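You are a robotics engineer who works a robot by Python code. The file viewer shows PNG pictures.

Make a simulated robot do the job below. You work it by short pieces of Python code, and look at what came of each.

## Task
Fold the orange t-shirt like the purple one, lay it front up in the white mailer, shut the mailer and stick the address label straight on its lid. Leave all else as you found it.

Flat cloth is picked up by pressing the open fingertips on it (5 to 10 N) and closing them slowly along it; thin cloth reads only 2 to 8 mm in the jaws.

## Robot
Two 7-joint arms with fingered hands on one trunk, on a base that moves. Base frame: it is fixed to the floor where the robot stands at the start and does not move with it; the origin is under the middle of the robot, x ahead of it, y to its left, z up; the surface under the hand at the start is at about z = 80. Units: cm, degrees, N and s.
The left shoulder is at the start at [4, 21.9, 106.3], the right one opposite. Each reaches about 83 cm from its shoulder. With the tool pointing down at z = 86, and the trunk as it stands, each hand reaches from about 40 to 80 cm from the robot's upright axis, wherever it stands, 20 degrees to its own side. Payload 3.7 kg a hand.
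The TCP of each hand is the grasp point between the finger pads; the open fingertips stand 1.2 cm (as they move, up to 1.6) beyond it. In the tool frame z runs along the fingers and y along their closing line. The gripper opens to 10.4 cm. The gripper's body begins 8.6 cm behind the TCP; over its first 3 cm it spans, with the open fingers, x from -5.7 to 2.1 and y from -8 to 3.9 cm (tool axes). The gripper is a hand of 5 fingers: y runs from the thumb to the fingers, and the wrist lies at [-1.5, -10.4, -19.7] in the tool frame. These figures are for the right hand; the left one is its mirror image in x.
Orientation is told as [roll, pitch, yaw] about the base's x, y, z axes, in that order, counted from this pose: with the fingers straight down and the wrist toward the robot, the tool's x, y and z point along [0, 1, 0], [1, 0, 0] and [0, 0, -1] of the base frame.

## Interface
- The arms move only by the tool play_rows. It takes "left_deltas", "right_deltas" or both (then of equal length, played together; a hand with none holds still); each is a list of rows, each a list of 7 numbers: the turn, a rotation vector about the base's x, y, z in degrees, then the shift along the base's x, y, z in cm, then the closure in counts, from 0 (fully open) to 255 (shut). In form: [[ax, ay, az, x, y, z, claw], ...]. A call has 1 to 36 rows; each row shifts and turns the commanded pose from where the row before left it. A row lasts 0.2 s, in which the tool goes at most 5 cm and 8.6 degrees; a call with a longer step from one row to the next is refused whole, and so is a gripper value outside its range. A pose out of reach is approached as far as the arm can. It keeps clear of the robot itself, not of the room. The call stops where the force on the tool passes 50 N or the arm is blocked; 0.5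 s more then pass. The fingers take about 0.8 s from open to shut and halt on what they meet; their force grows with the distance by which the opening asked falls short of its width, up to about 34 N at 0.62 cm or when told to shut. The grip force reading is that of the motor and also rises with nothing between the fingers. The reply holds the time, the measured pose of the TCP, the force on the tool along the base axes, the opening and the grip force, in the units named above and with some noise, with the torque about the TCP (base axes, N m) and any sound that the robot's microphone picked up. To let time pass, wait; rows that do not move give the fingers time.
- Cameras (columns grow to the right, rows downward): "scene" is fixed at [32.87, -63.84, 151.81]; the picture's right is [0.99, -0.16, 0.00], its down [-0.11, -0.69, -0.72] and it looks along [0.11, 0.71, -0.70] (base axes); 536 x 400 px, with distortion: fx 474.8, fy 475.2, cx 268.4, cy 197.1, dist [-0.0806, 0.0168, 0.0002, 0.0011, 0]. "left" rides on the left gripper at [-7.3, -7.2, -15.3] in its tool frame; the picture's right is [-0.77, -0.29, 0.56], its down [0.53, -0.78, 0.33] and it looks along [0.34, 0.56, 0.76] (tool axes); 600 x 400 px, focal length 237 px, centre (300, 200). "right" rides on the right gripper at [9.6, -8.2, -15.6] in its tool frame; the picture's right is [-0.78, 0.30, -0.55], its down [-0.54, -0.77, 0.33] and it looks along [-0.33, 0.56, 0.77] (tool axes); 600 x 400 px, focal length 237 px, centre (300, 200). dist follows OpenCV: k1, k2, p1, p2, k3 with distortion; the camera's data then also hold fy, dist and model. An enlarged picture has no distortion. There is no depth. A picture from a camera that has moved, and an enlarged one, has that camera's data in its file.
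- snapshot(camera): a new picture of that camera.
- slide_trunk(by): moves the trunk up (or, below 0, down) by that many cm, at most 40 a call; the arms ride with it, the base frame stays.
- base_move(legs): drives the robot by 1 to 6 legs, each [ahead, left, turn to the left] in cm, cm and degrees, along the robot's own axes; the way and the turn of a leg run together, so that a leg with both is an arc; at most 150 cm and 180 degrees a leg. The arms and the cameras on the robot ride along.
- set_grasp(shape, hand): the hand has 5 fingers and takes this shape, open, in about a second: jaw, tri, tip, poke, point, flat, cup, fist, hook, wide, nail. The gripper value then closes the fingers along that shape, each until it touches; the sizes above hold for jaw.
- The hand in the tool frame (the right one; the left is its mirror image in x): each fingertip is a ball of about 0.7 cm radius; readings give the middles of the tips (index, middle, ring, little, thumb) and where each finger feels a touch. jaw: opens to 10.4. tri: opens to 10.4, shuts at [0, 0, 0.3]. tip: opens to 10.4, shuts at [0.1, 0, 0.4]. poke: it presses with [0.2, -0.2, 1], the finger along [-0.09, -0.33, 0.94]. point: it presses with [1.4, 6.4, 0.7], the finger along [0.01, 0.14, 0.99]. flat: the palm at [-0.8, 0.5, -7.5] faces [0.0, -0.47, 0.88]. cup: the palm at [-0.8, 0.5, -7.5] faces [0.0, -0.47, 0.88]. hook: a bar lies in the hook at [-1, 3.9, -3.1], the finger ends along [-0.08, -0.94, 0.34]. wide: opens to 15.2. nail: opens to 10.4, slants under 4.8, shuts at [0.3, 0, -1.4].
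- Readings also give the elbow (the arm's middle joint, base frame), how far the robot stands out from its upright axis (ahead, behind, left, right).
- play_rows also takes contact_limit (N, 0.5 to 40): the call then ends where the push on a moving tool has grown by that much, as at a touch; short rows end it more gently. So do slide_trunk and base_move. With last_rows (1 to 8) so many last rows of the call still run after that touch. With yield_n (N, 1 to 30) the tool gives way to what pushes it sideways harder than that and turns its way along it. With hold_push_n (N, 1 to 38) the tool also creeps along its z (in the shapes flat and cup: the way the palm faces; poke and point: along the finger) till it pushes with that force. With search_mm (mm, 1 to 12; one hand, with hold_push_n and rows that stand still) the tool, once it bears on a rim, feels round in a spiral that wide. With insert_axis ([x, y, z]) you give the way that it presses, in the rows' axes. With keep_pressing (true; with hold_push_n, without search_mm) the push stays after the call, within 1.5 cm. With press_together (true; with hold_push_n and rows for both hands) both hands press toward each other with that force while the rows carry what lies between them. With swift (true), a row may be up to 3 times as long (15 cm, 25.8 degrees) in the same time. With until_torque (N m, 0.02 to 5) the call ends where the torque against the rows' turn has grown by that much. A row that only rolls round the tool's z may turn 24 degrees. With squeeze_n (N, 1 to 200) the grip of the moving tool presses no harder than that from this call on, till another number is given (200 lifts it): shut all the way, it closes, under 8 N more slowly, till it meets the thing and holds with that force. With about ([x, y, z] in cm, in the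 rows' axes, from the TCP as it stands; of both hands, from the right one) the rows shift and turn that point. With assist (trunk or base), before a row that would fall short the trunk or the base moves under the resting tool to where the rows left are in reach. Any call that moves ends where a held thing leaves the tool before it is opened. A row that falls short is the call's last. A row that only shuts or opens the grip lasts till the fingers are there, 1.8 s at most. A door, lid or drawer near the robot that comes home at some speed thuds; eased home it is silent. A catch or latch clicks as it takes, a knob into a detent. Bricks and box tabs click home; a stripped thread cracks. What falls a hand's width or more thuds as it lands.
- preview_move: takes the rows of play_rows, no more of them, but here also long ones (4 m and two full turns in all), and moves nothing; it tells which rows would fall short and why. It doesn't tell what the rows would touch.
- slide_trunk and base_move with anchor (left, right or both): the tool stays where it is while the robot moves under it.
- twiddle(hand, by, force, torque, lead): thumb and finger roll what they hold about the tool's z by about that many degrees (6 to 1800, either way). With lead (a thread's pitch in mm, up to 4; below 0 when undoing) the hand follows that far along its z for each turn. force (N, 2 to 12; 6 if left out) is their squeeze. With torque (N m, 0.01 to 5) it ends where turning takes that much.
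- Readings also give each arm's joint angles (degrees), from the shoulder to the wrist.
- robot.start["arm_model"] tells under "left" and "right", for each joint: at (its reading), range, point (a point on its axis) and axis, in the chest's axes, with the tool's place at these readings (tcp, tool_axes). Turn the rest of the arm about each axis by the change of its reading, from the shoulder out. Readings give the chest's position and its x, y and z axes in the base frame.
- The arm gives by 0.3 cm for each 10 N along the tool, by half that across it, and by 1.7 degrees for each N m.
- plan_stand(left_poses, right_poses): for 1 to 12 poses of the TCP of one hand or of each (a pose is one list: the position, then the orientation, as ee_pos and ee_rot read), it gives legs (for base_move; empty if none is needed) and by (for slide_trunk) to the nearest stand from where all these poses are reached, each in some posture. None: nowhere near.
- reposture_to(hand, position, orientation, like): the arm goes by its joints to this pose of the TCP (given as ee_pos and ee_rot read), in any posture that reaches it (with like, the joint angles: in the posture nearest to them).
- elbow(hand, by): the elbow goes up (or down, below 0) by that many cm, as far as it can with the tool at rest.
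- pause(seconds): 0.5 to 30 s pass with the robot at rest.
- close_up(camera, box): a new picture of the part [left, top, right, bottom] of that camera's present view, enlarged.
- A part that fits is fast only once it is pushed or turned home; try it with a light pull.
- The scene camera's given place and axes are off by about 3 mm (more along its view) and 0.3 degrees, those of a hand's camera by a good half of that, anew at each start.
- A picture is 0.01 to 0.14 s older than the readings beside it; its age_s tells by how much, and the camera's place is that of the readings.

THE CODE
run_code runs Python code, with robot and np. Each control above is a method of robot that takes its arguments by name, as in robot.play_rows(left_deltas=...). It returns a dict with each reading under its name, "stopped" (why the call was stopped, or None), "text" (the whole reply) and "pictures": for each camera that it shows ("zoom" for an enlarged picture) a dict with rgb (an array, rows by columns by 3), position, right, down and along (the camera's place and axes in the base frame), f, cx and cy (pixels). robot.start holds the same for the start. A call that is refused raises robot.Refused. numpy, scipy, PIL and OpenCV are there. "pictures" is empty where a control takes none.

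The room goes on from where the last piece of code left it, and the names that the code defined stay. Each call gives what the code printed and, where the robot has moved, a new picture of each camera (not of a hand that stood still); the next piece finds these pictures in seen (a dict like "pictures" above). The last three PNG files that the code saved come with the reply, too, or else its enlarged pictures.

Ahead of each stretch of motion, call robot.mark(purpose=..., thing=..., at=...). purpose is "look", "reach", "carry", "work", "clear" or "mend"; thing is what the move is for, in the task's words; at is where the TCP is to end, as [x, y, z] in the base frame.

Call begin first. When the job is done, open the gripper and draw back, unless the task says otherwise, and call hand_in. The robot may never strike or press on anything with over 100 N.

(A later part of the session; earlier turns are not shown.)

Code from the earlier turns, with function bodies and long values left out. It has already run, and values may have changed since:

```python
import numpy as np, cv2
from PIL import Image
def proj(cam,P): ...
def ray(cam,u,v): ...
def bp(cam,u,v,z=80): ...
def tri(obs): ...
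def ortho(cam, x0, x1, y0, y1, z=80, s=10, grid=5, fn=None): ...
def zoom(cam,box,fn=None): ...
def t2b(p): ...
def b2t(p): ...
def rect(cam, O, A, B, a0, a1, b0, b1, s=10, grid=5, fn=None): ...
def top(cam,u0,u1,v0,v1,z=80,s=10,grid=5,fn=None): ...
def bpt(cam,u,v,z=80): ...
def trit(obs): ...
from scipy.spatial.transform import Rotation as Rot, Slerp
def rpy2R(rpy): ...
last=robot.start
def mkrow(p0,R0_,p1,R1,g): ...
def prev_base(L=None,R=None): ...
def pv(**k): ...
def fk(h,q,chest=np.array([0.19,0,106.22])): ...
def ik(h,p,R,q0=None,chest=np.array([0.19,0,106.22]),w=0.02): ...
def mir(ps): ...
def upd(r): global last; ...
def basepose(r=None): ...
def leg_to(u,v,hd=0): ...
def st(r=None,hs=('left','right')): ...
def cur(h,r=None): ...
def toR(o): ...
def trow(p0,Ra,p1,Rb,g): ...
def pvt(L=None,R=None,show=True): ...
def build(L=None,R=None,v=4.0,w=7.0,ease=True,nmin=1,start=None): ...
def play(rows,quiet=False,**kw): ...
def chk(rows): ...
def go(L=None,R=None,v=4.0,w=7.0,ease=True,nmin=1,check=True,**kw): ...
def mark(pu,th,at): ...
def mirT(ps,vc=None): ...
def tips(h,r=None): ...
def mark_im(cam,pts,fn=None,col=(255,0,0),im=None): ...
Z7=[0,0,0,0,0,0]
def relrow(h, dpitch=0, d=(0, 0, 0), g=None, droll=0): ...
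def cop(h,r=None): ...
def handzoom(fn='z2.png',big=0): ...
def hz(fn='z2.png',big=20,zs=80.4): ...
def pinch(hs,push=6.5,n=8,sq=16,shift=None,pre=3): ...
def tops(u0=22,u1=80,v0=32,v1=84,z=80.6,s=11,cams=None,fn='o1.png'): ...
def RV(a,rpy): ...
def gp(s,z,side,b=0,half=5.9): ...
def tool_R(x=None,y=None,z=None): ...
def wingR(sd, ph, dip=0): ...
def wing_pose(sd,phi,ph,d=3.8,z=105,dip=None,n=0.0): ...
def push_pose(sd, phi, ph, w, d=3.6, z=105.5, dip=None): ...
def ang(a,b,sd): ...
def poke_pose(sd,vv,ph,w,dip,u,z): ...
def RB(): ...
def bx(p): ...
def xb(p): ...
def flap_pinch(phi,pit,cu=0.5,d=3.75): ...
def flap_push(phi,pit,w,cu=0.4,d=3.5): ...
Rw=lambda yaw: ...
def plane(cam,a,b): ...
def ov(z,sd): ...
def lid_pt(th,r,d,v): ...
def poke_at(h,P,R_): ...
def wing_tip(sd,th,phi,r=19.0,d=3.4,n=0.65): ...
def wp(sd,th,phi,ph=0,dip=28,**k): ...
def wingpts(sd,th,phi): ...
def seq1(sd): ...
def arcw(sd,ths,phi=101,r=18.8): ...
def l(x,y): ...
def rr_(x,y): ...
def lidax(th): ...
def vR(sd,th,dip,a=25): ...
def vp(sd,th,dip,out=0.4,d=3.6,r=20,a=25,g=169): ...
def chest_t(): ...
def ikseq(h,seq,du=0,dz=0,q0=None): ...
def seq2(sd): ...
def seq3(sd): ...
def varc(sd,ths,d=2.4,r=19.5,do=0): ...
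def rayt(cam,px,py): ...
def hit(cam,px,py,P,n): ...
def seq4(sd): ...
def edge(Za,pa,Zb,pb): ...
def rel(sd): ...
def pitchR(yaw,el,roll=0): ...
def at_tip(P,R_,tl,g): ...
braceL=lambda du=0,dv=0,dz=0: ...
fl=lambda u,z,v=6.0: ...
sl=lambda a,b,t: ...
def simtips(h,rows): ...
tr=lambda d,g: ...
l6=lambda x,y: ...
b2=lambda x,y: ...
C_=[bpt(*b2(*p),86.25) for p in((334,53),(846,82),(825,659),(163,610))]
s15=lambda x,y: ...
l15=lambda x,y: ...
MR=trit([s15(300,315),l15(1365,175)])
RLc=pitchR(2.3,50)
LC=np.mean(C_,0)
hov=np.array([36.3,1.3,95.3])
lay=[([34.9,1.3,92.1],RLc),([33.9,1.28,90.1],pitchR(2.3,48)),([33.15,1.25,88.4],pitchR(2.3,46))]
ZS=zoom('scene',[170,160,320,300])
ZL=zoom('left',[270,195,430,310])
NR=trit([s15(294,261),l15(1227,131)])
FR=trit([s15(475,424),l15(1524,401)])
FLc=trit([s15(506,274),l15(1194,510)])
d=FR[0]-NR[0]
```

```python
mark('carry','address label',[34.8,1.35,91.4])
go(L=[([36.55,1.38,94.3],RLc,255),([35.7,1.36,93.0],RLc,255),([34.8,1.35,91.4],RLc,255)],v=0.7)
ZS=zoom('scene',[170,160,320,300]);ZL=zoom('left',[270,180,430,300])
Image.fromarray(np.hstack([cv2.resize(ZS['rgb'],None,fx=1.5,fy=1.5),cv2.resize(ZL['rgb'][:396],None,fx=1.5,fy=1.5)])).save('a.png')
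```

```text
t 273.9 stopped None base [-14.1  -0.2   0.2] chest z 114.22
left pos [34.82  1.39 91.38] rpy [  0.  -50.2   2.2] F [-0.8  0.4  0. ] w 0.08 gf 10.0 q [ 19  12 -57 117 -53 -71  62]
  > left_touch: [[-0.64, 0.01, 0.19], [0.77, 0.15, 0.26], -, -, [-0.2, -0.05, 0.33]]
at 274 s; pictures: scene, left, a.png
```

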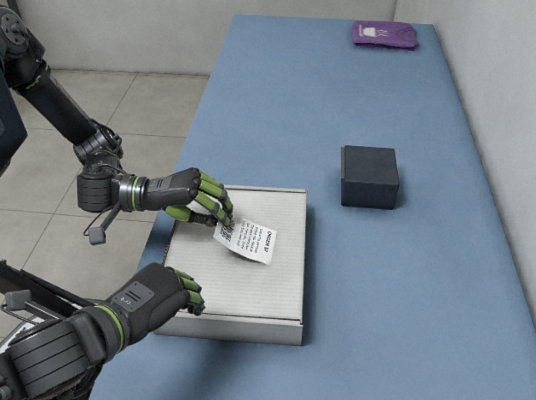

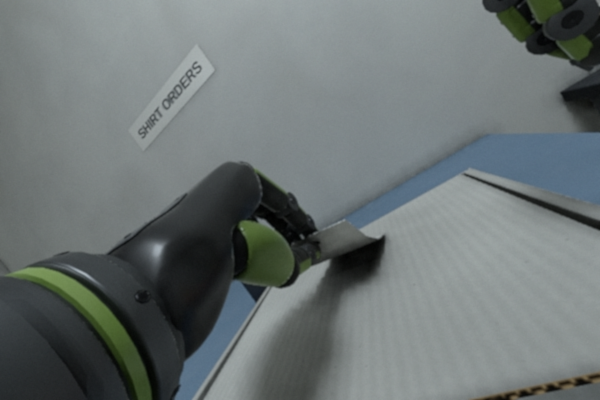

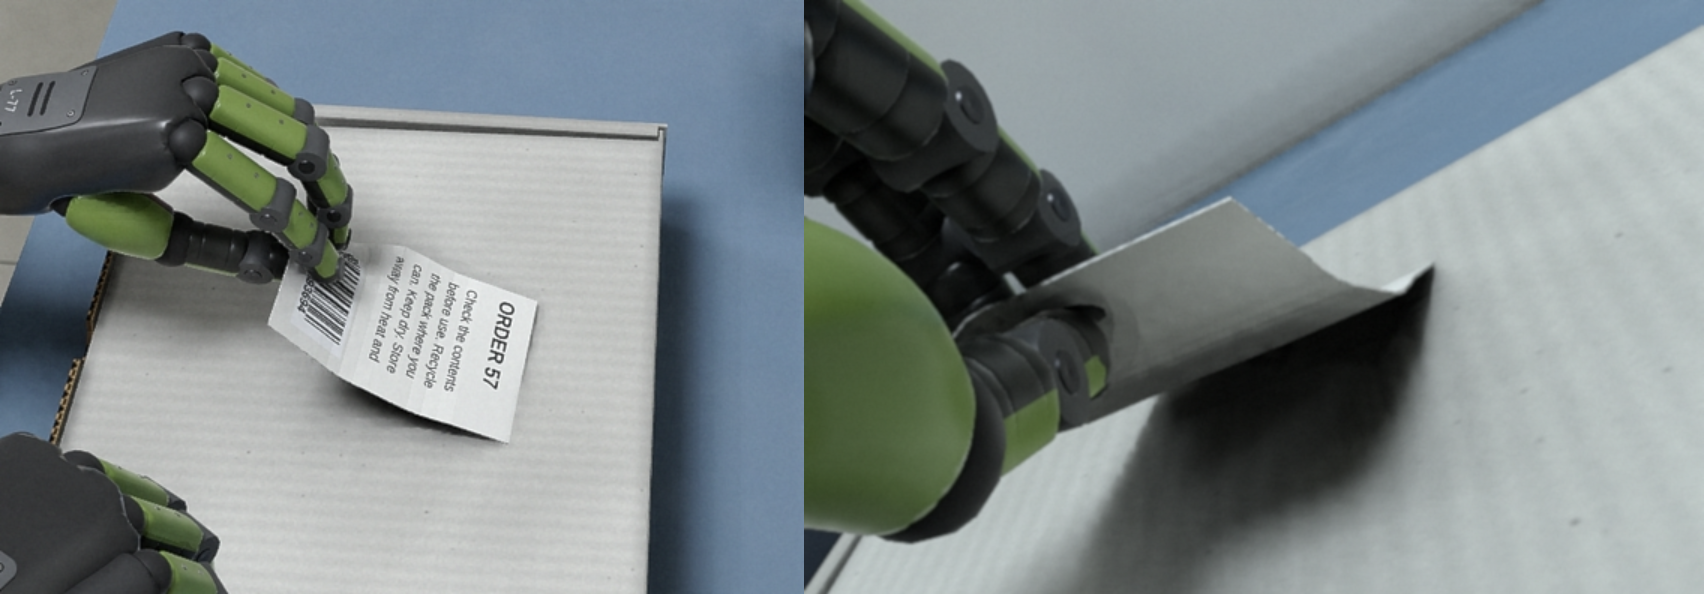

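```python
a=bpt(*s15(509,443),86.05);b=bpt(*s15(538,300),86.05);print(a,b,np.linalg.norm(b-a),np.degrees(np.arctan2(-(b-a)[0],(b-a)[1])))
print(trit([s15(509,443),l15(1434,263)]),trit([s15(267,324),l15(1230,197)]))
pvt(R=[([39,-6,92],pitchR(62,8)),([41.5,1.4,88.5],pitchR(62,3)),([41.5,1.4,87],pitchR(62,3))])
```

```text
[43.35 -2.47 86.05] [43.82  5.49 86.05] 7.973367335438947 -3.3595523713396718
(array([43.34, -2.85, 86.13]), array([0.26, 0.26])) (array([33.76, -2.59, 92.06]), array([0.27, 0.27]))
every row is in reach
--
at 274 s; pictures: scene
```

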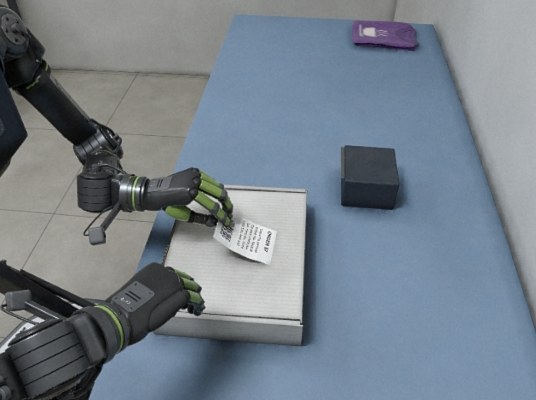

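```python
mark('carry','address label',[33.0,1.1,88.5])
go(L=[([33.8,1.2,89.9],pitchR(4.0,48.5),255),([33.0,1.1,88.5],pitchR(5.0,47),255)],v=0.7)
ZS=zoom('scene',[190,190,300,285]);ZL=zoom('left',[270,180,430,300])
Image.fromarray(np.hstack([cv2.resize(ZS['rgb'],None,fx=1.5,fy=1.5),cv2.resize(ZL['rgb'][:396],None,fx=1.5,fy=1.5)])).save('a.png')
```

```text
t 275.5 stopped None base [-14.1  -0.2   0.2] chest z 114.24
left pos [32.96  1.09 88.48] rpy [  0.4 -47.1   4.9] F [-1.1  0.5  0.8] w 0.0 gf 6.9 q [ 16  10 -59 116 -56 -75  63]
  > left_touch: [[-0.59, 0.0, 0.34], [0.87, 0.09, 0.33], -, -, [-0.07, -0.06, 0.28]]
at 276 s; pictures: scene, left, a.png
```

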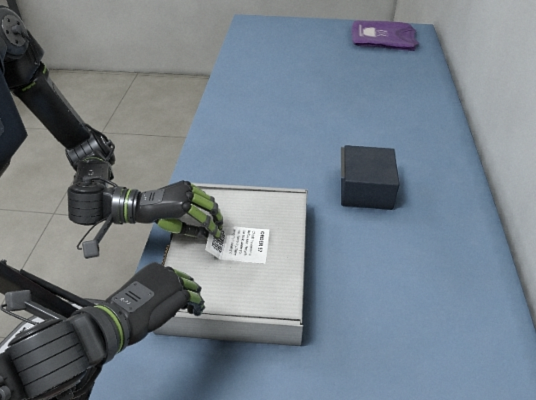

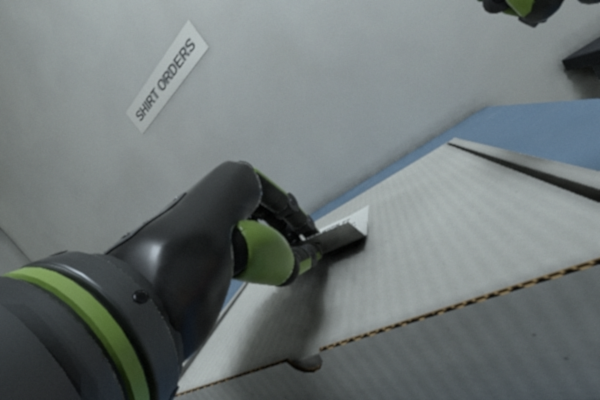

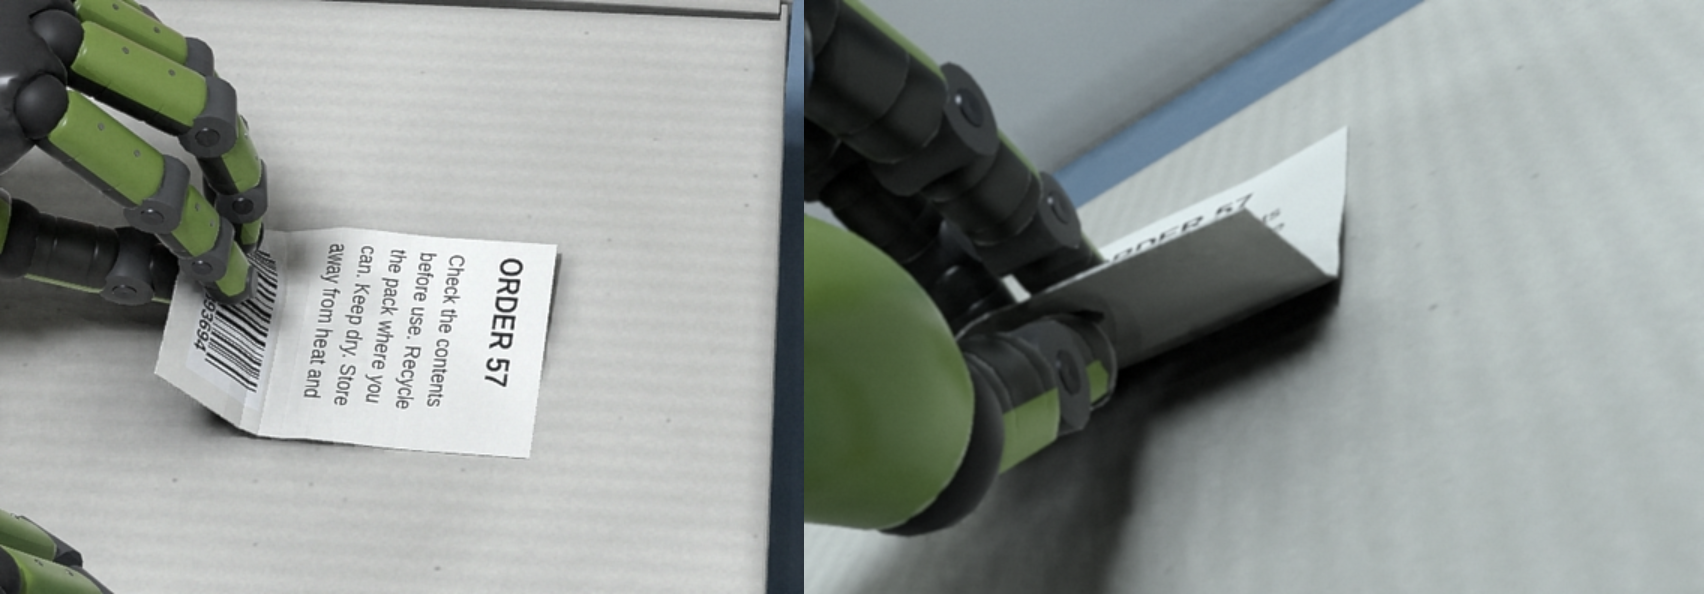

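```python
P_=[bpt(*s15(*p),86.1) for p in((528,458),(557,244),(262,436),(340,228),(400,447))]
print(np.round(P_,2))
ang=lambda a,b:np.degrees(np.arctan2((b-a)[1],(b-a)[0])).round(1)
print('far',ang(P_[0],P_[1])-90,'right',ang(P_[2],P_[0]),ang(P_[4],P_[0]),'left',ang(P_[3],P_[1]))
print(trit([s15(528,458),l15(1346,127)]),trit([s15(262,436),l15(1336,277)]))
im=top(ZS,24,52,-8,12,z=86.1,s=30,grid=2,fn='a.png')
```

```text
[[42.45 -2.3  86.1 ]
 [42.43  5.76 86.1 ]
 [34.93 -2.3  86.1 ]
 [35.89  5.73 86.1 ]
 [38.84 -2.29 86.1 ]]
far 0.09999999999999432 right 0.1 -0.2 left 0.3
(array([42.46, -2.6 , 86.14]), array([0.22, 0.22])) (array([34.97, -2.64, 86.18]), array([0.22, 0.22]))
at 276 s; pictures: a.png
```

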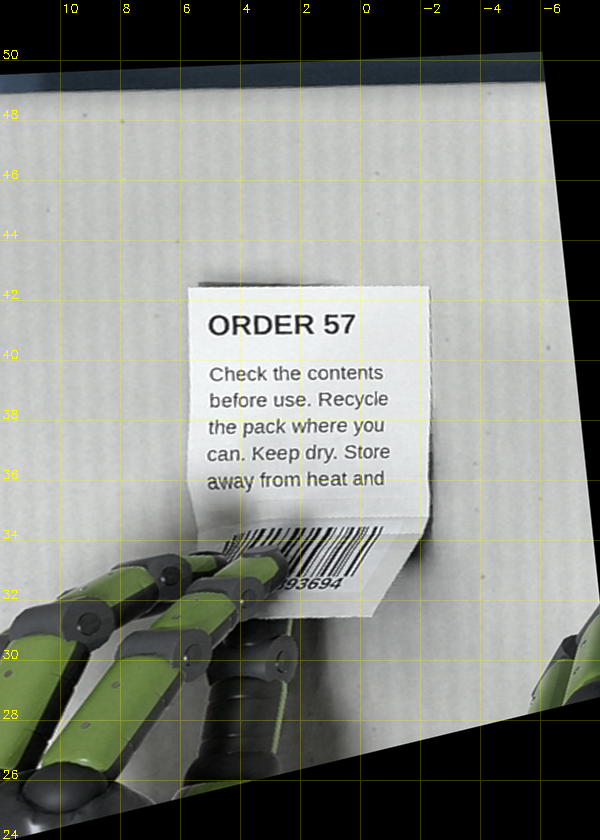

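```python
RP=pitchR(62,2,3)
mark('work','address label',[39.9,1.5,87.2])
pL,_=cur('left')
go(R=[([37.5,-7,92.5],pitchR(62,10),250),([39.7,0.8,90],RP,250),([39.9,1.5,88.1],RP,250)],L=[(pL,pitchR(5.4,47),255),(pL,pitchR(5.8,47),255),(pL,pitchR(5.8,47),255)],v=2.6)
F0={h:b2t(last[h+'_force']) for h in('left','right')}
play({'right_deltas':[Z7+[250]]*5},hold_push_n=6,keep_pressing=True)
print((b2t(last['right_force'])-F0['right']).round(1));print(tips('right').round(2));print(last['text'][-400:])
ZL=zoom('left',[270,160,430,300]);ZR=zoom('right',[200,190,380,340])
Image.fromarray(np.vstack([ZL['rgb'],ZR['rgb']])).save('a.png')
```

```text
t 278.6 stopped None base [-14.1  -0.2   0.2] chest z 114.09
left pos [32.97  1.19 88.53] rpy [ -0.1 -46.5   5.8] F [-0.6  0.8  0.3] w 0.0 gf 7.3 q [ 16   9 -58 116 -56 -76  62]
right pos [39.88  1.53 88.08] rpy [ 2.9 -2.2 61.9] F [ 0.8 -0.3 -0.7] w 0.25 gf 0.1 q [ 83  24 -92  82  91 -45  -6]
  > left_touch: [[-0.55, -0.1, 0.23], [0.91, 0.09, 0.33], -, -, [-0.09, -0.06, 0.26]]
t 280.1 stopped None base [-14.1  -0.2   0.2] chest z 114.11
right pos [39.86  1.52 87.58] rpy [ 2.9 -2.3 61.8] F [ 0.2 -1.4  6.2] w 0.32 gf 0.0 q [ 83  24 -92  81  91 -45  -6]
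  > left_touch: [[-0.55, -0.08, 0.42], [1.03, 0.01, 0.33], [2.69, -0.17, -0.03], -, [-0.04, -0.09, 0.37]]
  > right_touch: [-, -, -, -, [0.4, -1.19, 1.16]]
[-0.6 -1.1  6.9]
[[39.74  2.47 87.23]
 [41.24  1.74 87.2 ]
 [42.69  0.99 87.5 ]
 [43.95  0.33 88.62]
 [39.46  0.62 87.24]]
gles: [82.6, 23.8, -92.3, 81.1, 90.9, -44.8, -6.2]
right_elbow: [10.19, -37.0, 110.2]
right joints allow a turn about the tool's z of: [160.0, -70.0]
trunk travel left (down, up): [-38.0, 9.1]
robot x, y, heading: [-13.68, 3.5, -14.9]
stands out: [61.0, 36.0, 32.0, 40.0]
chest position: [-13.63, 3.33, 114.11]
chest axes: [[0.9662, -0.2576, -0.0012], [0.2576, 0.9662, 0.0005], [0.001, -0.0008, 1.0]]
at 280 s; pictures: scene, right, a.png
```

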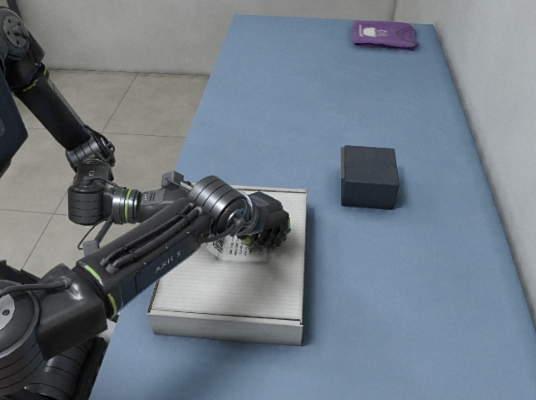

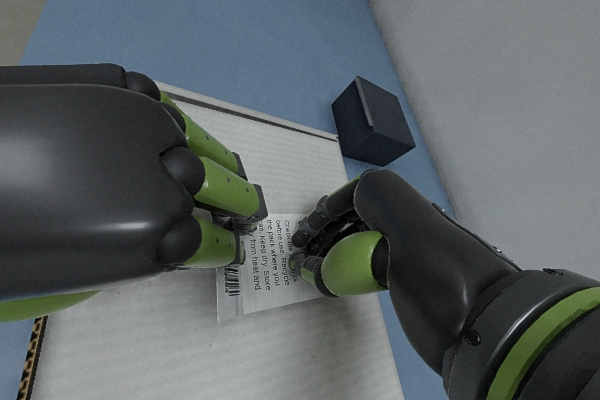

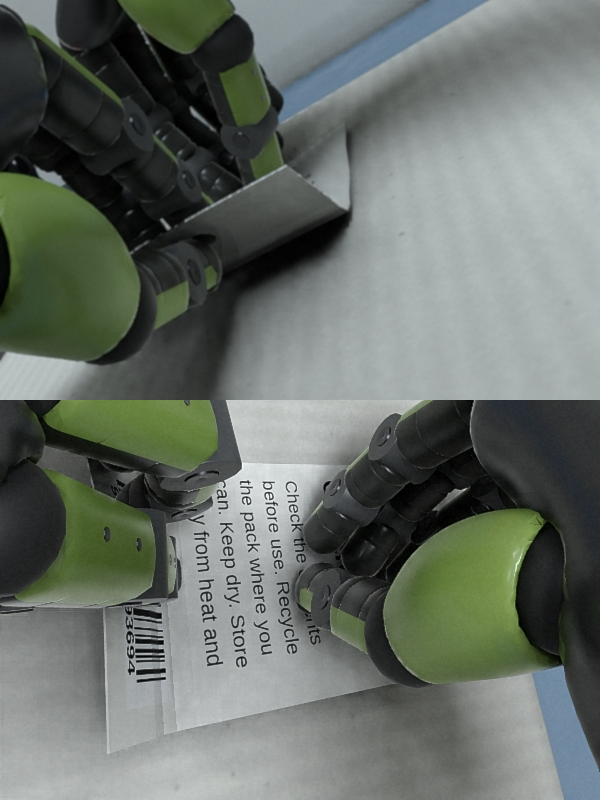

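```python
pL,R0=cur('left');RH=pitchR(-25,15)
hold=np.array([28.0,12.3,88.3])
mark('clear','address label',pL+[-4,0,1])
play({'left_deltas':[tr([0.1,0,0.3],228),tr([0,0,0.45],200),tr([-0.8,0,0.15],195),tr([-1.4,0,0.05],195),tr([-1.6,0.1,0.2],195)]})
ZR=zoom('right',[180,180,400,345]);ZL=zoom('left',[270,160,430,300])
Image.fromarray(np.vstack([ZL['rgb'],ZR['rgb']])).save('a.png')
print(tips('left').round(1))
pvt(L=[([28,7,92],pitchR(-12,32)),(hold,RH)])
```

```text
t 281.6 stopped None base [-14.1  -0.2   0.2] chest z 114.3
left pos [29.35  1.19 89.64] rpy [ -0.2 -46.7   5.8] F [ 0.1  0.1 -0.1] w 2.98 gf 0.1 q [ 13  10 -62 121 -59 -80  61]
  > left_touch: [-, -, -, -, [0.01, -1.83, -0.17]]
  > right_touch: [-, [-1.56, 0.37, 1.09], -, -, [0.43, -1.01, 1.2]]
[[31.   0.8 90.8]
 [30.8  2.5 90.7]
 [30.5  4.1 91. ]
 [29.6  5.4 92.1]
 [27.9  1.  87.8]]
every row is in reach
--
at 282 s; pictures: scene, left, a.png
```

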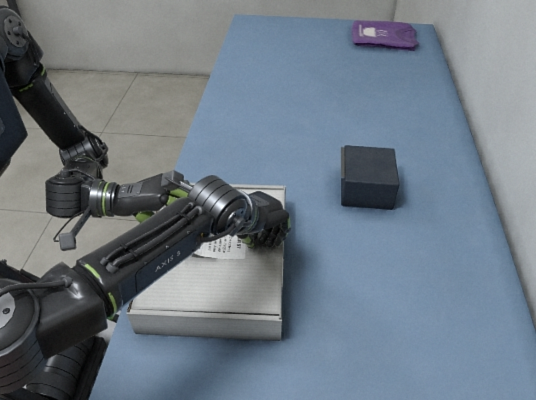

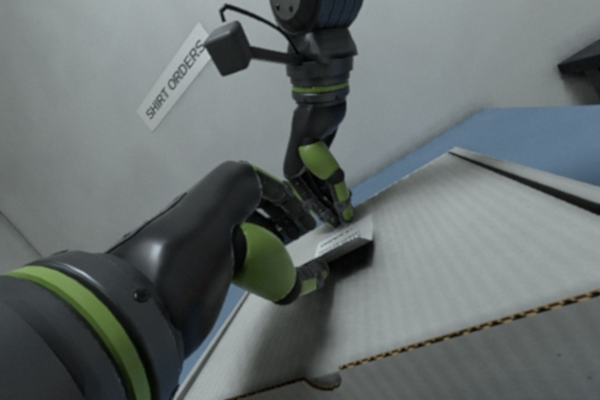

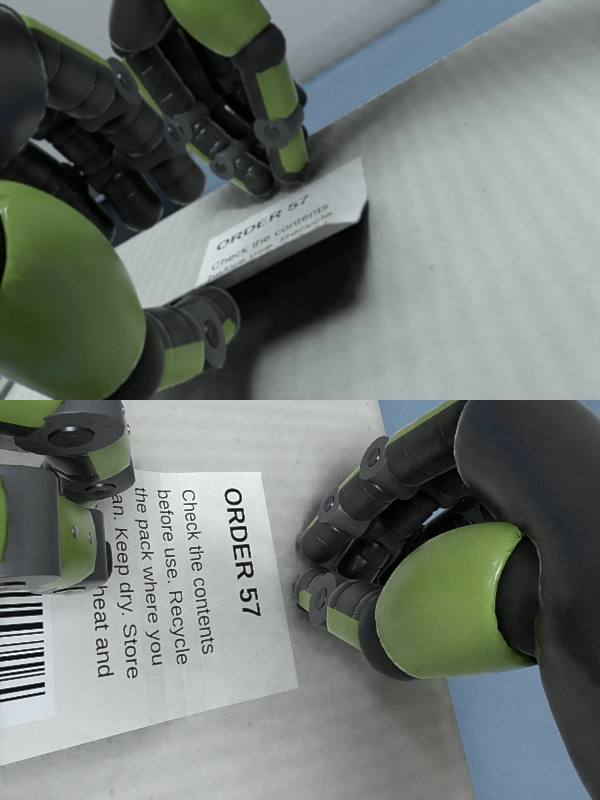

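```python
print(last['text'])
for h in F0: print(h,(b2t(last[h+'_force'])-F0[h]).round(1),cur(h)[0])
ZS=zoom('scene',[110,170,310,350]);ZL=zoom('left',[285,215,385,295]);Rr=robot.snapshot(camera='right')['pictures']['right']
Image.fromarray(np.hstack([cv2.resize(ZS['rgb'],None,fx=1.5,fy=1.5),cv2.resize(ZL['rgb'][:396],None,fx=1.5,fy=1.5)])).save('a.png')
Image.fromarray(cv2.resize(Rr['rgb'],None,fx=2,fy=2,interpolation=cv2.INTER_CUBIC)).save('b.png')
```

```text
clock: 281.6
left_ee_pos: [28.65, -6.5, 89.64]
left_ee_rot: [-0.2, -46.7, -9.3]
left_force: [0.1, 0.1, -0.1]
left_torque: [-0.03, 0.0, -0.1]
left_gripper_width: 2.98
left_grasp_force: 0.1
left_shape: jaw
left_fingertips: [[-0.58, 1.93, 0.43], [1.11, 1.89, 0.4], [2.81, 1.93, 0.08], [4.19, 2.21, -1.24], [0.0, -2.34, 0.23]]
left_touch: [-, -, -, -, [0.01, -1.83, -0.17]]
left_joint angles: [12.6, 10.0, -61.6, 121.4, -59.4, -79.6, 60.6]
left_elbow: [4.28, 25.2, 83.8]
right_ee_pos: [38.87, -8.83, 87.56]
right_ee_rot: [2.9, -2.4, 46.7]
right_force: [-0.1, 0.2, 6.0]
right_still pressing with: 6
right_torque: [0.14, 0.11, 0.04]
right_gripper_width: 0.19
right_grasp_force: 0.0
right_shape: jaw
right_fingertips: [[0.57, 0.8, 0.41], [-1.03, 0.62, 0.24], [-2.74, 0.87, -0.02], [-4.11, 0.93, -1.21], [0.11, -0.71, 0.28]]
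right_touch: [-, [-1.56, 0.37, 1.09], -, -, [0.43, -1.01, 1.2]]
right_joint angles: [82.4, 23.8, -92.4, 81.1, 90.7, -44.5, -6.1]
right_elbow: [10.2, -37.0, 110.3]
left joints allow a turn about the tool's z of: [320.0, -40.0]
trunk travel left (down, up): [-38.0, 9.1]
robot x, y, heading: [-13.68, 3.5, -14.9]
stands out: [61.0, 36.0, 33.0, 40.0]
chest position: [-13.64, 3.36, 114.3]
chest axes: [[0.9663, -0.2576, -0.001], [0.2576, 0.9663, 0.0004], [0.0009, -0.0006, 1.0]]
left [ 0.7 -0.6 -0.4] [29.35  1.19 89.64]
right [-1.   0.5  6.7] [39.83  1.6  87.56]
at 282 s; pictures: a.png, b.png
```

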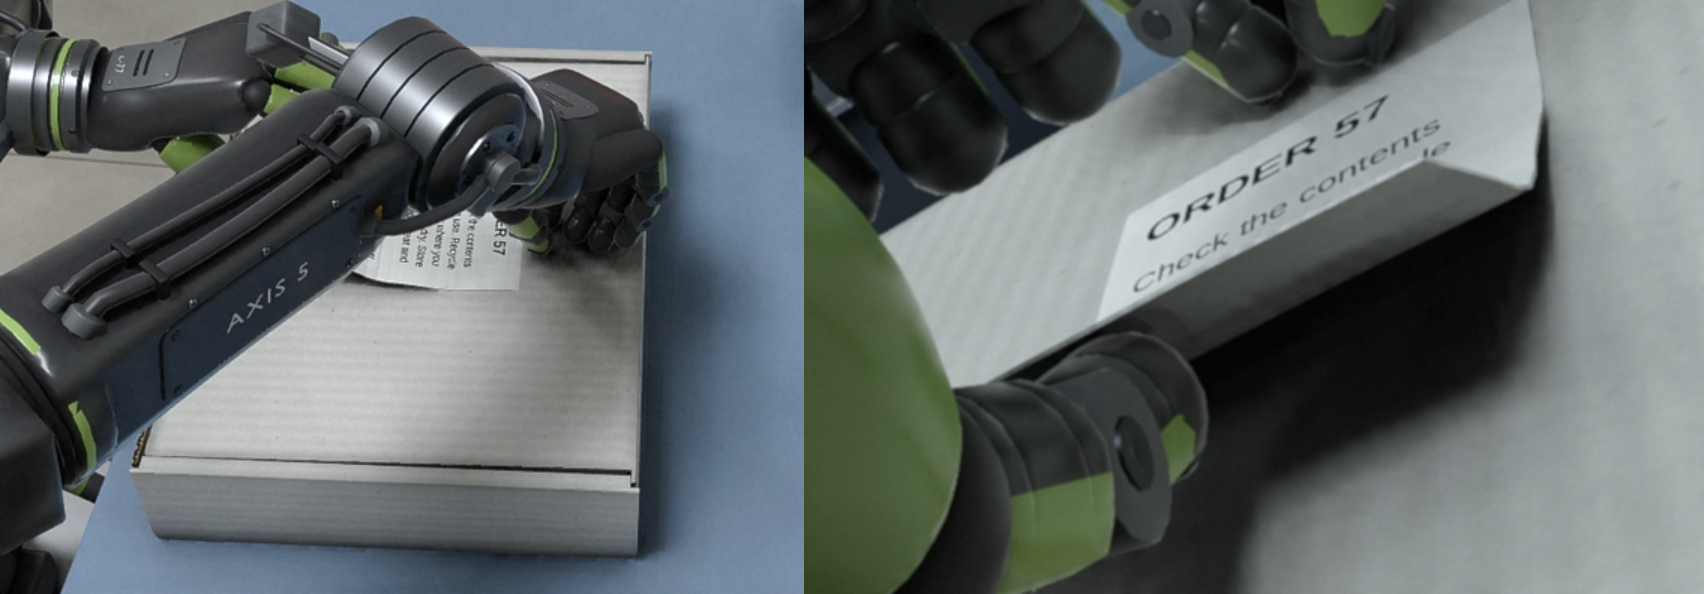

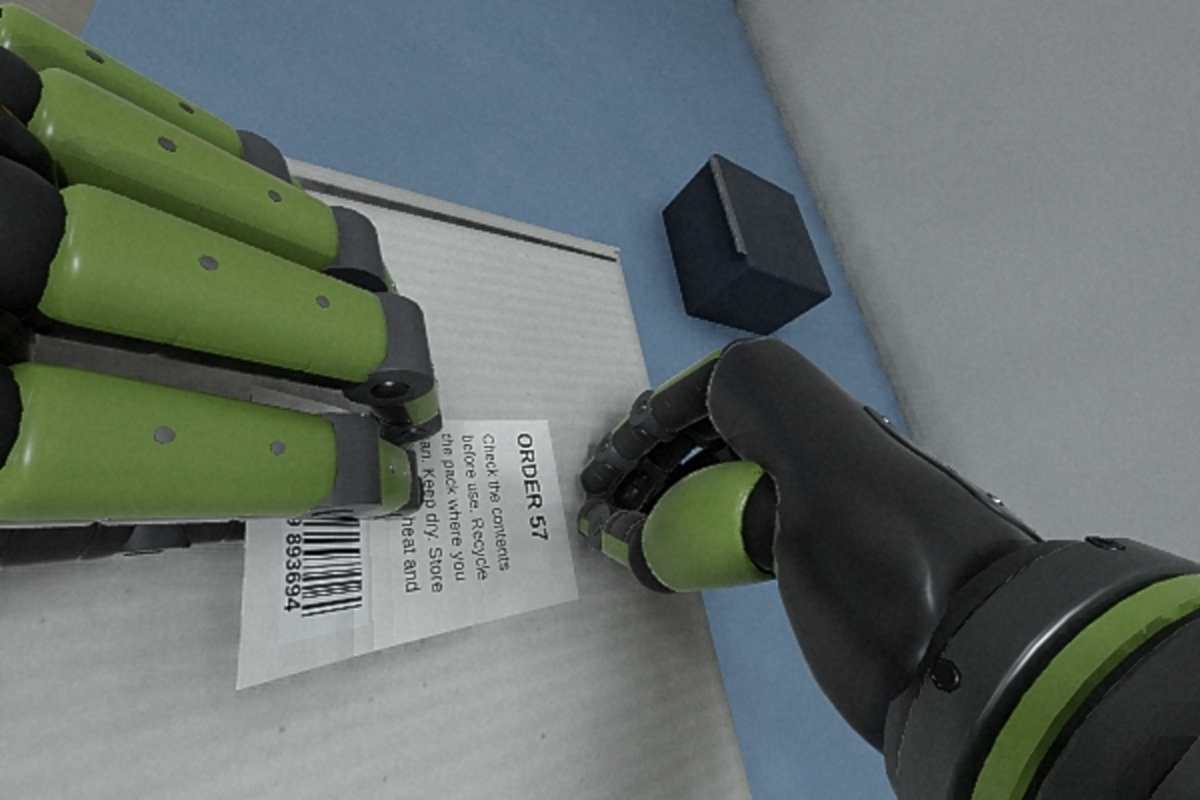

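```python
print('box',[bpt(*s15(*p),86.25).round(2) for p in((652,52),(639,488),(132,470))],'label',bpt(*s15(518,290),86.1))
mark('mend','address label',cur('left')[0]+[-2,0,0])
play({'right_deltas':[Z7+[250]]*4},hold_push_n=12,keep_pressing=True)
play({'left_deltas':[tr([-0.25,0,0],195)]*8},contact_limit=2.5)
for h in F0: print(h,(b2t(last[h+'_force'])-F0[h]).round(1),cur(h)[0])
print(last['left_fingertips'])
ZS=zoom('scene',[110,170,310,350]);ZL=zoom('left',[285,205,385,295])
Image.fromarray(np.hstack([cv2.resize(ZS['rgb'],None,fx=1.5,fy=1.5),cv2.resize(ZL['rgb'][:396],None,fx=1.5,fy=1.5)])).save('a.png')
```

```text
box [array([44.47, 17.75, 86.25]), array([ 46.27, -13.17,  86.25]), array([ 21.64, -14.75,  86.25])] label [38.75 -1.69 86.1 ]
t 283.5 stopped None base [-14.1  -0.2   0.2] chest z 114.29
right pos [39.91  1.72 87.63] rpy [ 2.9 -2.7 61.8] F [-0.3  1.8 11.4] w 0.13 gf 0.1 q [ 82  24 -92  81  91 -44  -6]
  > left_touch: [-, -, -, -, [0.02, -1.36, 0.08]]
  > right_touch: [-, [-1.51, 0.55, 1.23], -, -, [0.37, -1.17, 1.23]]
t 284.5 stopped stopped in row 3 (left hand): the force on the tool changed by as much as was asked; the commanded pose now lies on the row's line, as far along as the tool got base [-14.1  -0.2   0.2] chest z 114.3
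left pos [29.1   1.18 89.6 ] rpy [ -0.1 -46.6   5.8] F [-0.2  0.6 -0.1] w 2.26 gf 0.1 q [ 12  10 -62 122 -60 -80  60]
  > right_touch: [-, [-1.56, 0.14, 0.92], -, -, [0.35, -0.57, 0.9]]
left [ 0.5 -0.2 -0.4] [29.1   1.18 89.6 ]
right [-2.3 -2.8 11.9] [39.86  1.52 87.47]
[[-0.58, 1.93, 0.43], [1.11, 1.89, 0.4], [2.81, 1.93, 0.08], [4.19, 2.21, -1.24], [0.02, -1.99, 0.28]]
at 285 s; pictures: scene, left, a.png
```

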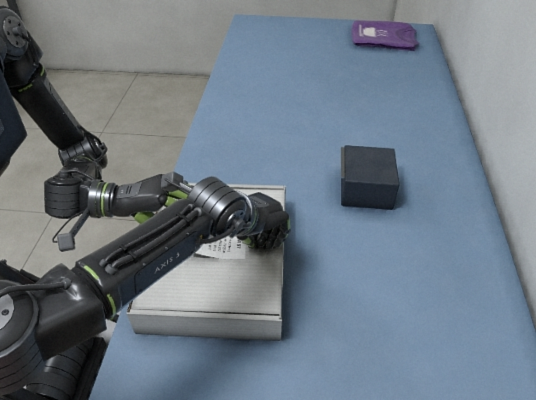

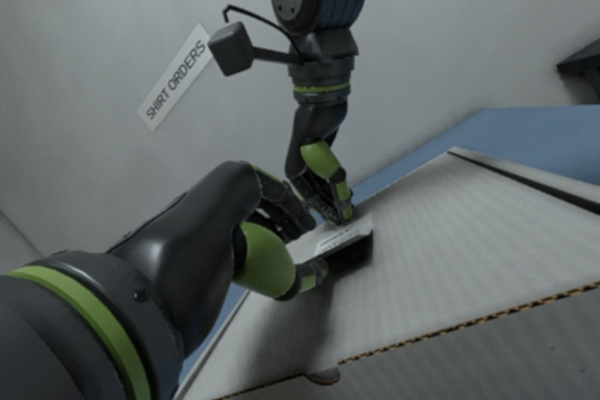

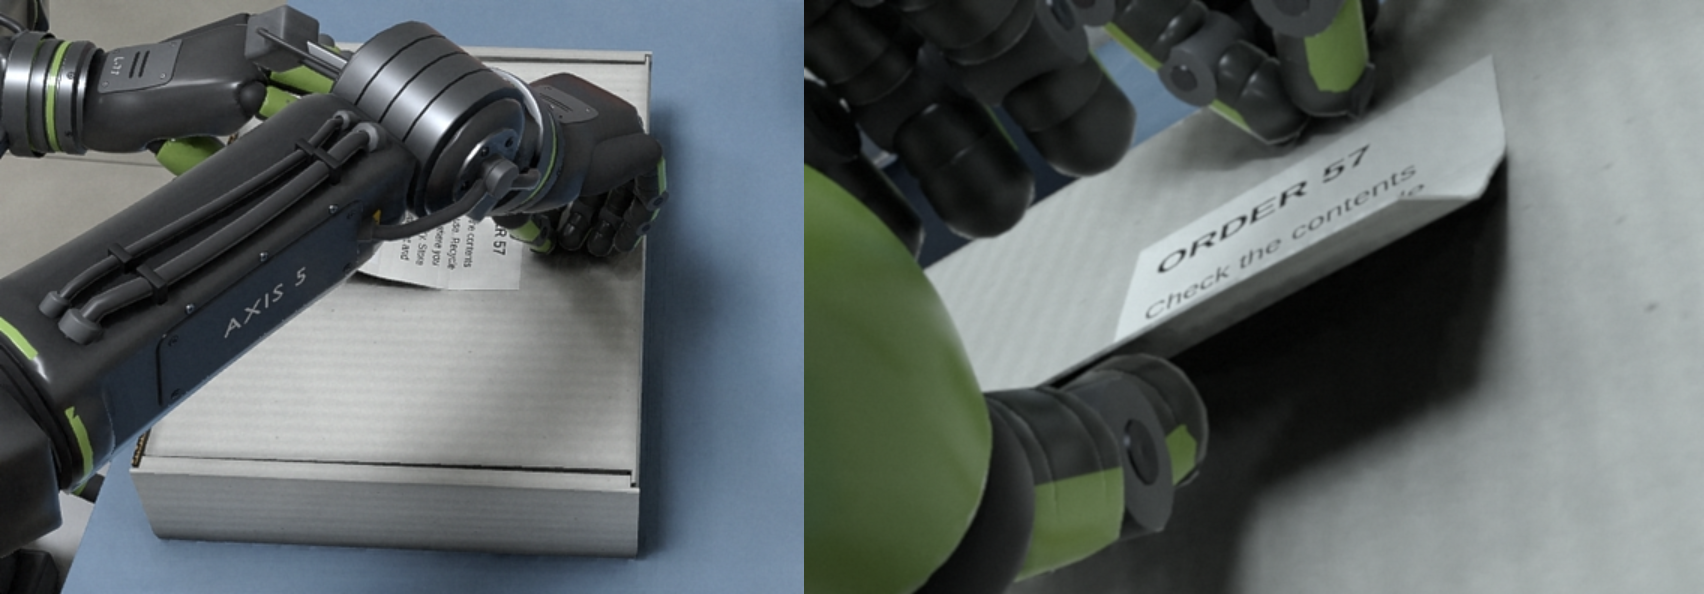

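```python
pR,R1=cur('right')
mark('mend','address label',[35.9,2.0,87.5])
go(R=[(pR+[-0.3,0,0.8],R1,250),([36.2,2.0,88.4],R1,250),([35.9,2.0,87.8],R1,250)],v=1.3)
play({'right_deltas':[Z7+[250]]*4},hold_push_n=14,keep_pressing=True)
F1={h:b2t(last[h+'_force']) for h in('left','right')}
mark('mend','address label',cur('left')[0]+[-2.4,0,0])
play({'left_deltas':[tr([-0.2,0,-0.02],195)]*12},contact_limit=9)
for h in F0: print(h,(b2t(last[h+'_force'])-F0[h]).round(1),cur(h)[0])
print(last['left_fingertips'])
ZS=zoom('scene',[110,170,310,350]);ZL=zoom('left',[285,205,385,295])
Image.fromarray(np.hstack([cv2.resize(ZS['rgb'],None,fx=1.5,fy=1.5),cv2.resize(ZL['rgb'][:396],None,fx=1.5,fy=1.5)])).save('a.png')
```

```text
t 285.8 stopped stopped in row 4 (right hand): the held thing left the tool; the commanded pose is now the measured one base [-14.1  -0.2   0.2] chest z 114.3
right pos [38.79  1.61 87.66] rpy [ 3.  -2.2 61.9] F [ 1.1 -0.1 -0.2] w 0.17 gf 0.1 q [ 82  25 -92  84  89 -45  -3]
  > right_touch: [-, -, -, -, [0.25, -1.19, 1.22]]
t 286.9 stopped None base [-14.1  -0.2   0.2] chest z 114.33
right pos [38.79  1.72 87.63] rpy [ 2.8 -2.4 61.8] F [-0.7 -3.6 14.6] w 0.21 gf 0.1 q [ 82  24 -92  84  88 -45  -3]
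  > right_touch: [-, [-1.62, 0.63, 1.18], -, -, [0.3, -1.32, 1.21]]
t 290.3 stopped None base [-14.1  -0.2   0.2] chest z 114.33
left pos [26.82  1.15 89.43] rpy [ -0.1 -46.6   5.8] F [ 0.3 -0.6 -0.3] w 2.26 gf 0.0 q [  9  10 -64 124 -63 -81  60]
  > right_touch: [-, [-1.61, 0.52, 1.26], -, -, [0.29, -1.24, 1.15]]
left [ 0.9 -1.3 -0.6] [26.82  1.15 89.43]
right [-1.9 -3.8 14.9] [38.77  1.72 87.61]
[[-0.58, 1.93, 0.43], [1.11, 1.89, 0.4], [2.81, 1.93, 0.08], [4.19, 2.21, -1.24], [0.02, -1.99, 0.28]]
at 290 s; pictures: scene, right, left, a.png
```

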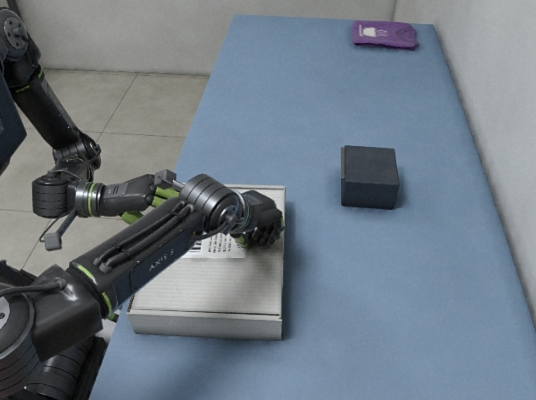

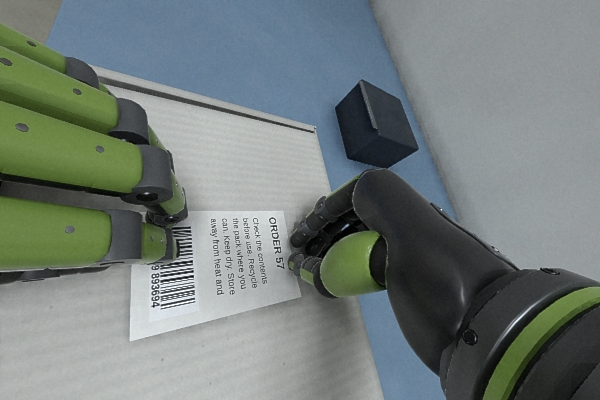

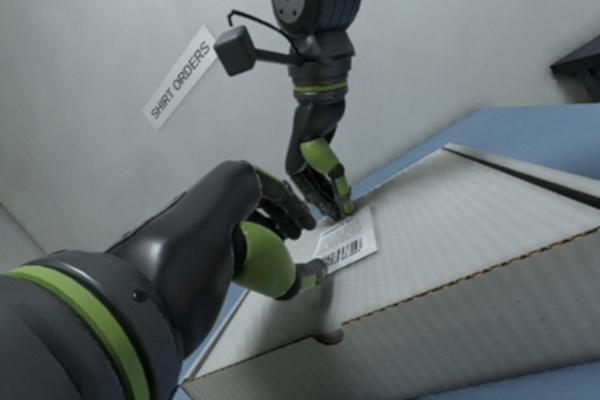

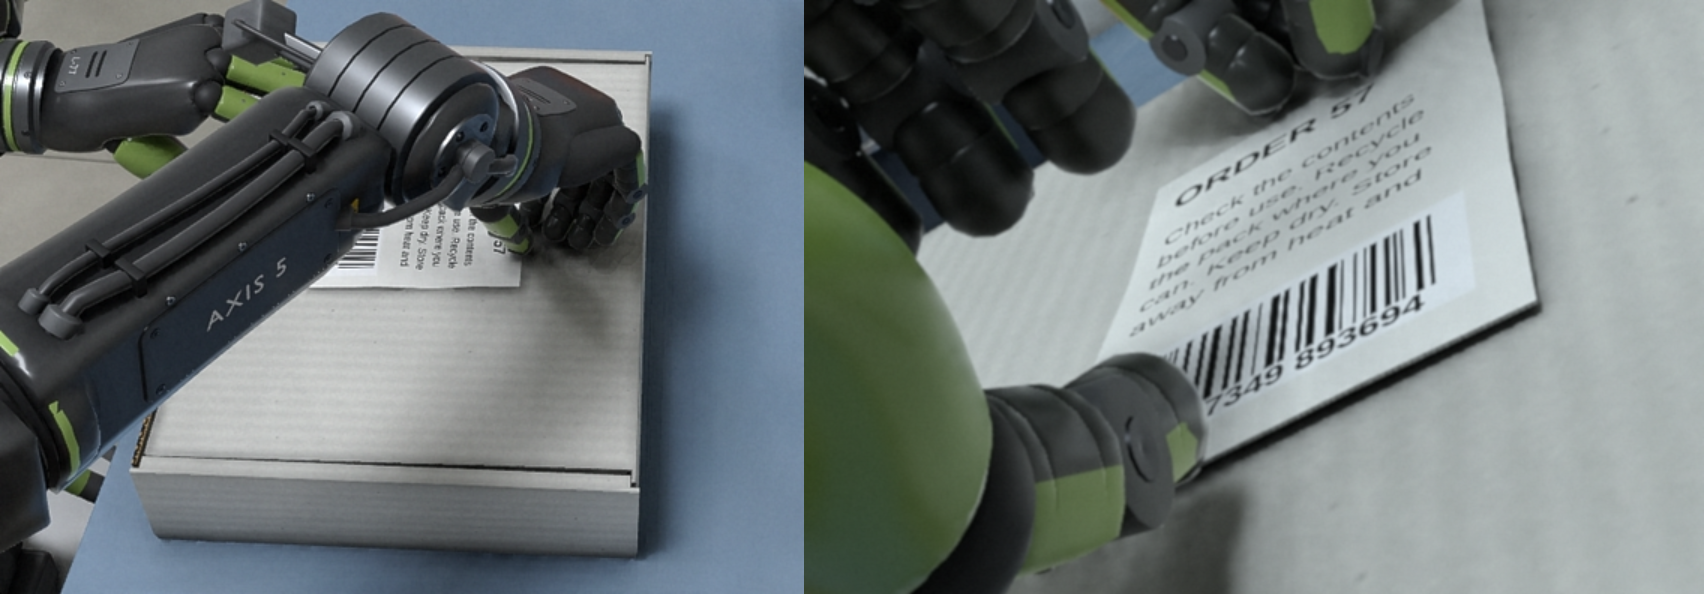

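```python
pL,R0=cur('left');RH=pitchR(-25,4)
Ls=[(pL+[-0.2,0.8,2.0],sl(R0,RH,0.08),210),([26,8,91.5],sl(R0,RH,0.65),250),([25.8,12.2,88.3],RH,250)]
print(chk(build(Ls,None,v=2.5)))
mark('mend','mailer',Ls[-1][0])
go(L=Ls,v=2.5)
print(tips('left').round(1),b2t(last['left_elbow']))
```

```text
(True, 'every row is in reach')
t 293.5 stopped None base [-14.1  -0.2   0.2] chest z 114.29
left pos [25.78 12.25 88.25] rpy [ -0.2  -4.  -25. ] F [ 0.5 -0.8 -0.3] w 0.3 gf 0.0 q [ 20  28 -25 135  30 -95  21]
  > right_touch: [-, -, -, -, [0.31, -1.23, 1.18]]
[[26.3 11.3 87.9]
 [26.9 12.8 88. ]
 [27.7 14.4 88.3]
 [28.5 15.7 89.5]
 [25.1 12.5 87.9]] [ 1.27 35.97 88.4 ]
at 294 s; pictures: scene, left
```

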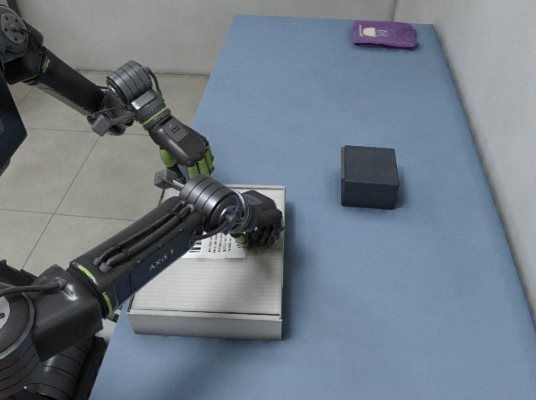

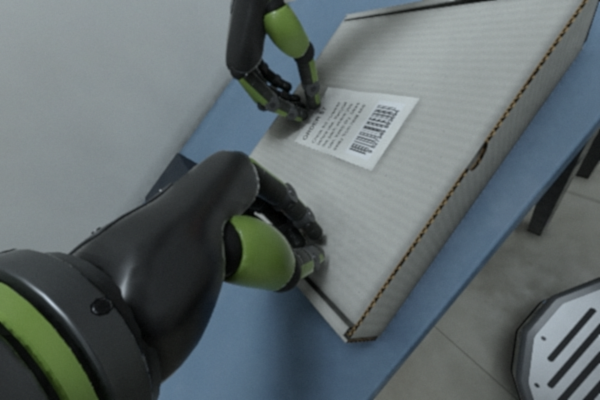

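```python
c0=np.array([33.05,1.5,0]);c1=np.array([38.0,-0.05,0]);Rz=Rot.from_euler('z',-3.5,degrees=True)
play({h+'_deltas':[Z7+[250]]*4 for h in('left','right')},hold_push_n=8)
rows={}
wts=np.array([0.4,0.8,1,1,1,1,0.8,0.4]);wts/=wts.sum()
for h in('left','right'):
    p=cur(h)[0];q=c1+Rz.apply(p-c0);d=q-p;d[2]=0;print(h,d)
    rows[h+'_deltas']=[[0,0,float(-3.5*w)]+list(map(float,t2b(d*w)))+[250] for w in wts]
mark('mend','mailer',cur('right')[0]+d)
play(rows,hold_push_n=8,keep_pressing=True)
ZS=zoom('scene',[130,170,330,350]);ZL=zoom('left',[280,60,440,190])
Image.fromarray(np.hstack([cv2.resize(ZS['rgb'],None,fx=1.5,fy=1.5),cv2.resize(ZL['rgb'][:396],None,fx=1.5,fy=1.5)])).save('a.png')
print(last['text'])
```

```text
t 294.8 stopped None base [-14.1  -0.2   0.2] chest z 114.29
left pos [25.87 12.24 87.17] rpy [ -0.3  -4.2 -24.9] F [-0.8  0.1  7.3] w 0.32 gf 0.0 q [ 19  29 -25 134  29 -93  21]
right pos [38.75  1.72 87.64] rpy [ 2.9 -2.2 61.9] F [-0.4 -2.4  6.4] w 0.19 gf 0.0 q [ 82  25 -92  84  88 -45  -3]
  > left_touch: [-, -, -, -, [-0.46, -1.13, 1.21]]
  > right_touch: [-, -, -, -, [0.28, -1.17, 1.24]]
left [ 5.62 -1.13  0.  ]
right [ 4.95 -1.9   0.  ]
t 296.9 stopped None base [-14.1  -0.2   0.2] chest z 114.29
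left pos [31.38 11.17 87.22] rpy [  0.   -4.  -28.6] F [-1.9 -0.6  7. ] w 0.34 gf 0.1 q [ 27  26 -27 122  32 -89  14]
right pos [43.55  0.14 87.63] rpy [ 3.  -2.6 58.6] F [-3.   2.6  9.1] w 0.34 gf 0.0 q [ 81  22 -89  72  93 -46 -12]
  > left_touch: [-, -, -, -, [-0.3, -1.06, 1.27]]
  > right_touch: [-, [-1.47, 0.47, 1.1], -, -, [0.32, -1.18, 1.16]]
clock: 296.9
left_ee_pos: [33.21, 2.61, 87.22]
left_ee_rot: [0.0, -4.0, -43.7]
left_force: [-2.0, -0.1, 7.0]
left_still pressing with: 8
left_torque: [0.15, 0.05, 0.06]
left_gripper_width: 0.34
left_grasp_force: 0.1
left_shape: jaw
left_fingertips: [[-0.6, 0.85, 0.43], [1.02, 0.79, 0.32], [2.73, 0.85, 0.0], [4.25, 1.08, -1.19], [0.02, -0.86, 0.31]]
left_touch: [-, -, -, -, [-0.3, -1.06, 1.27]]
left_joint angles: [26.8, 25.5, -27.0, 121.8, 32.2, -88.7, 14.2]
left_elbow: [13.29, 32.2, 89.2]
right_ee_pos: [42.08, -11.21, 87.63]
right_ee_rot: [3.0, -2.6, 43.5]
right_force: [-2.2, 3.3, 9.1]
right_still pressing with: 8
right_torque: [0.06, 0.1, 0.03]
right_gripper_width: 0.34
right_grasp_force: 0.0
right_shape: jaw
right_fingertips: [[0.62, 0.77, 0.4], [-1.11, 0.67, 0.42], [-2.74, 0.87, -0.02], [-4.11, 0.93, -1.21], [-0.12, -0.86, 0.34]]
right_touch: [-, [-1.47, 0.47, 1.1], -, -, [0.32, -1.18, 1.16]]
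right_joint angles: [80.8, 22.0, -88.9, 72.0, 93.1, -46.5, -11.8]
right_elbow: [10.69, -36.11, 109.5]
left joints allow a turn about the tool's z of: [210.0, -70.0]
right joints allow a turn about the tool's z of: [140.0, -50.0]
trunk travel left (down, up): [-38.1, 9.1]
robot x, y, heading: [-13.68, 3.5, -14.9]
stands out: [65.0, 36.0, 42.0, 39.0]
chest position: [-13.75, 3.52, 114.29]
chest axes: [[0.9663, -0.2575, 0.0005], [0.2575, 0.9663, -0.0007], [-0.0003, 0.0008, 1.0]]
at 297 s; pictures: scene, right, left, a.png
```

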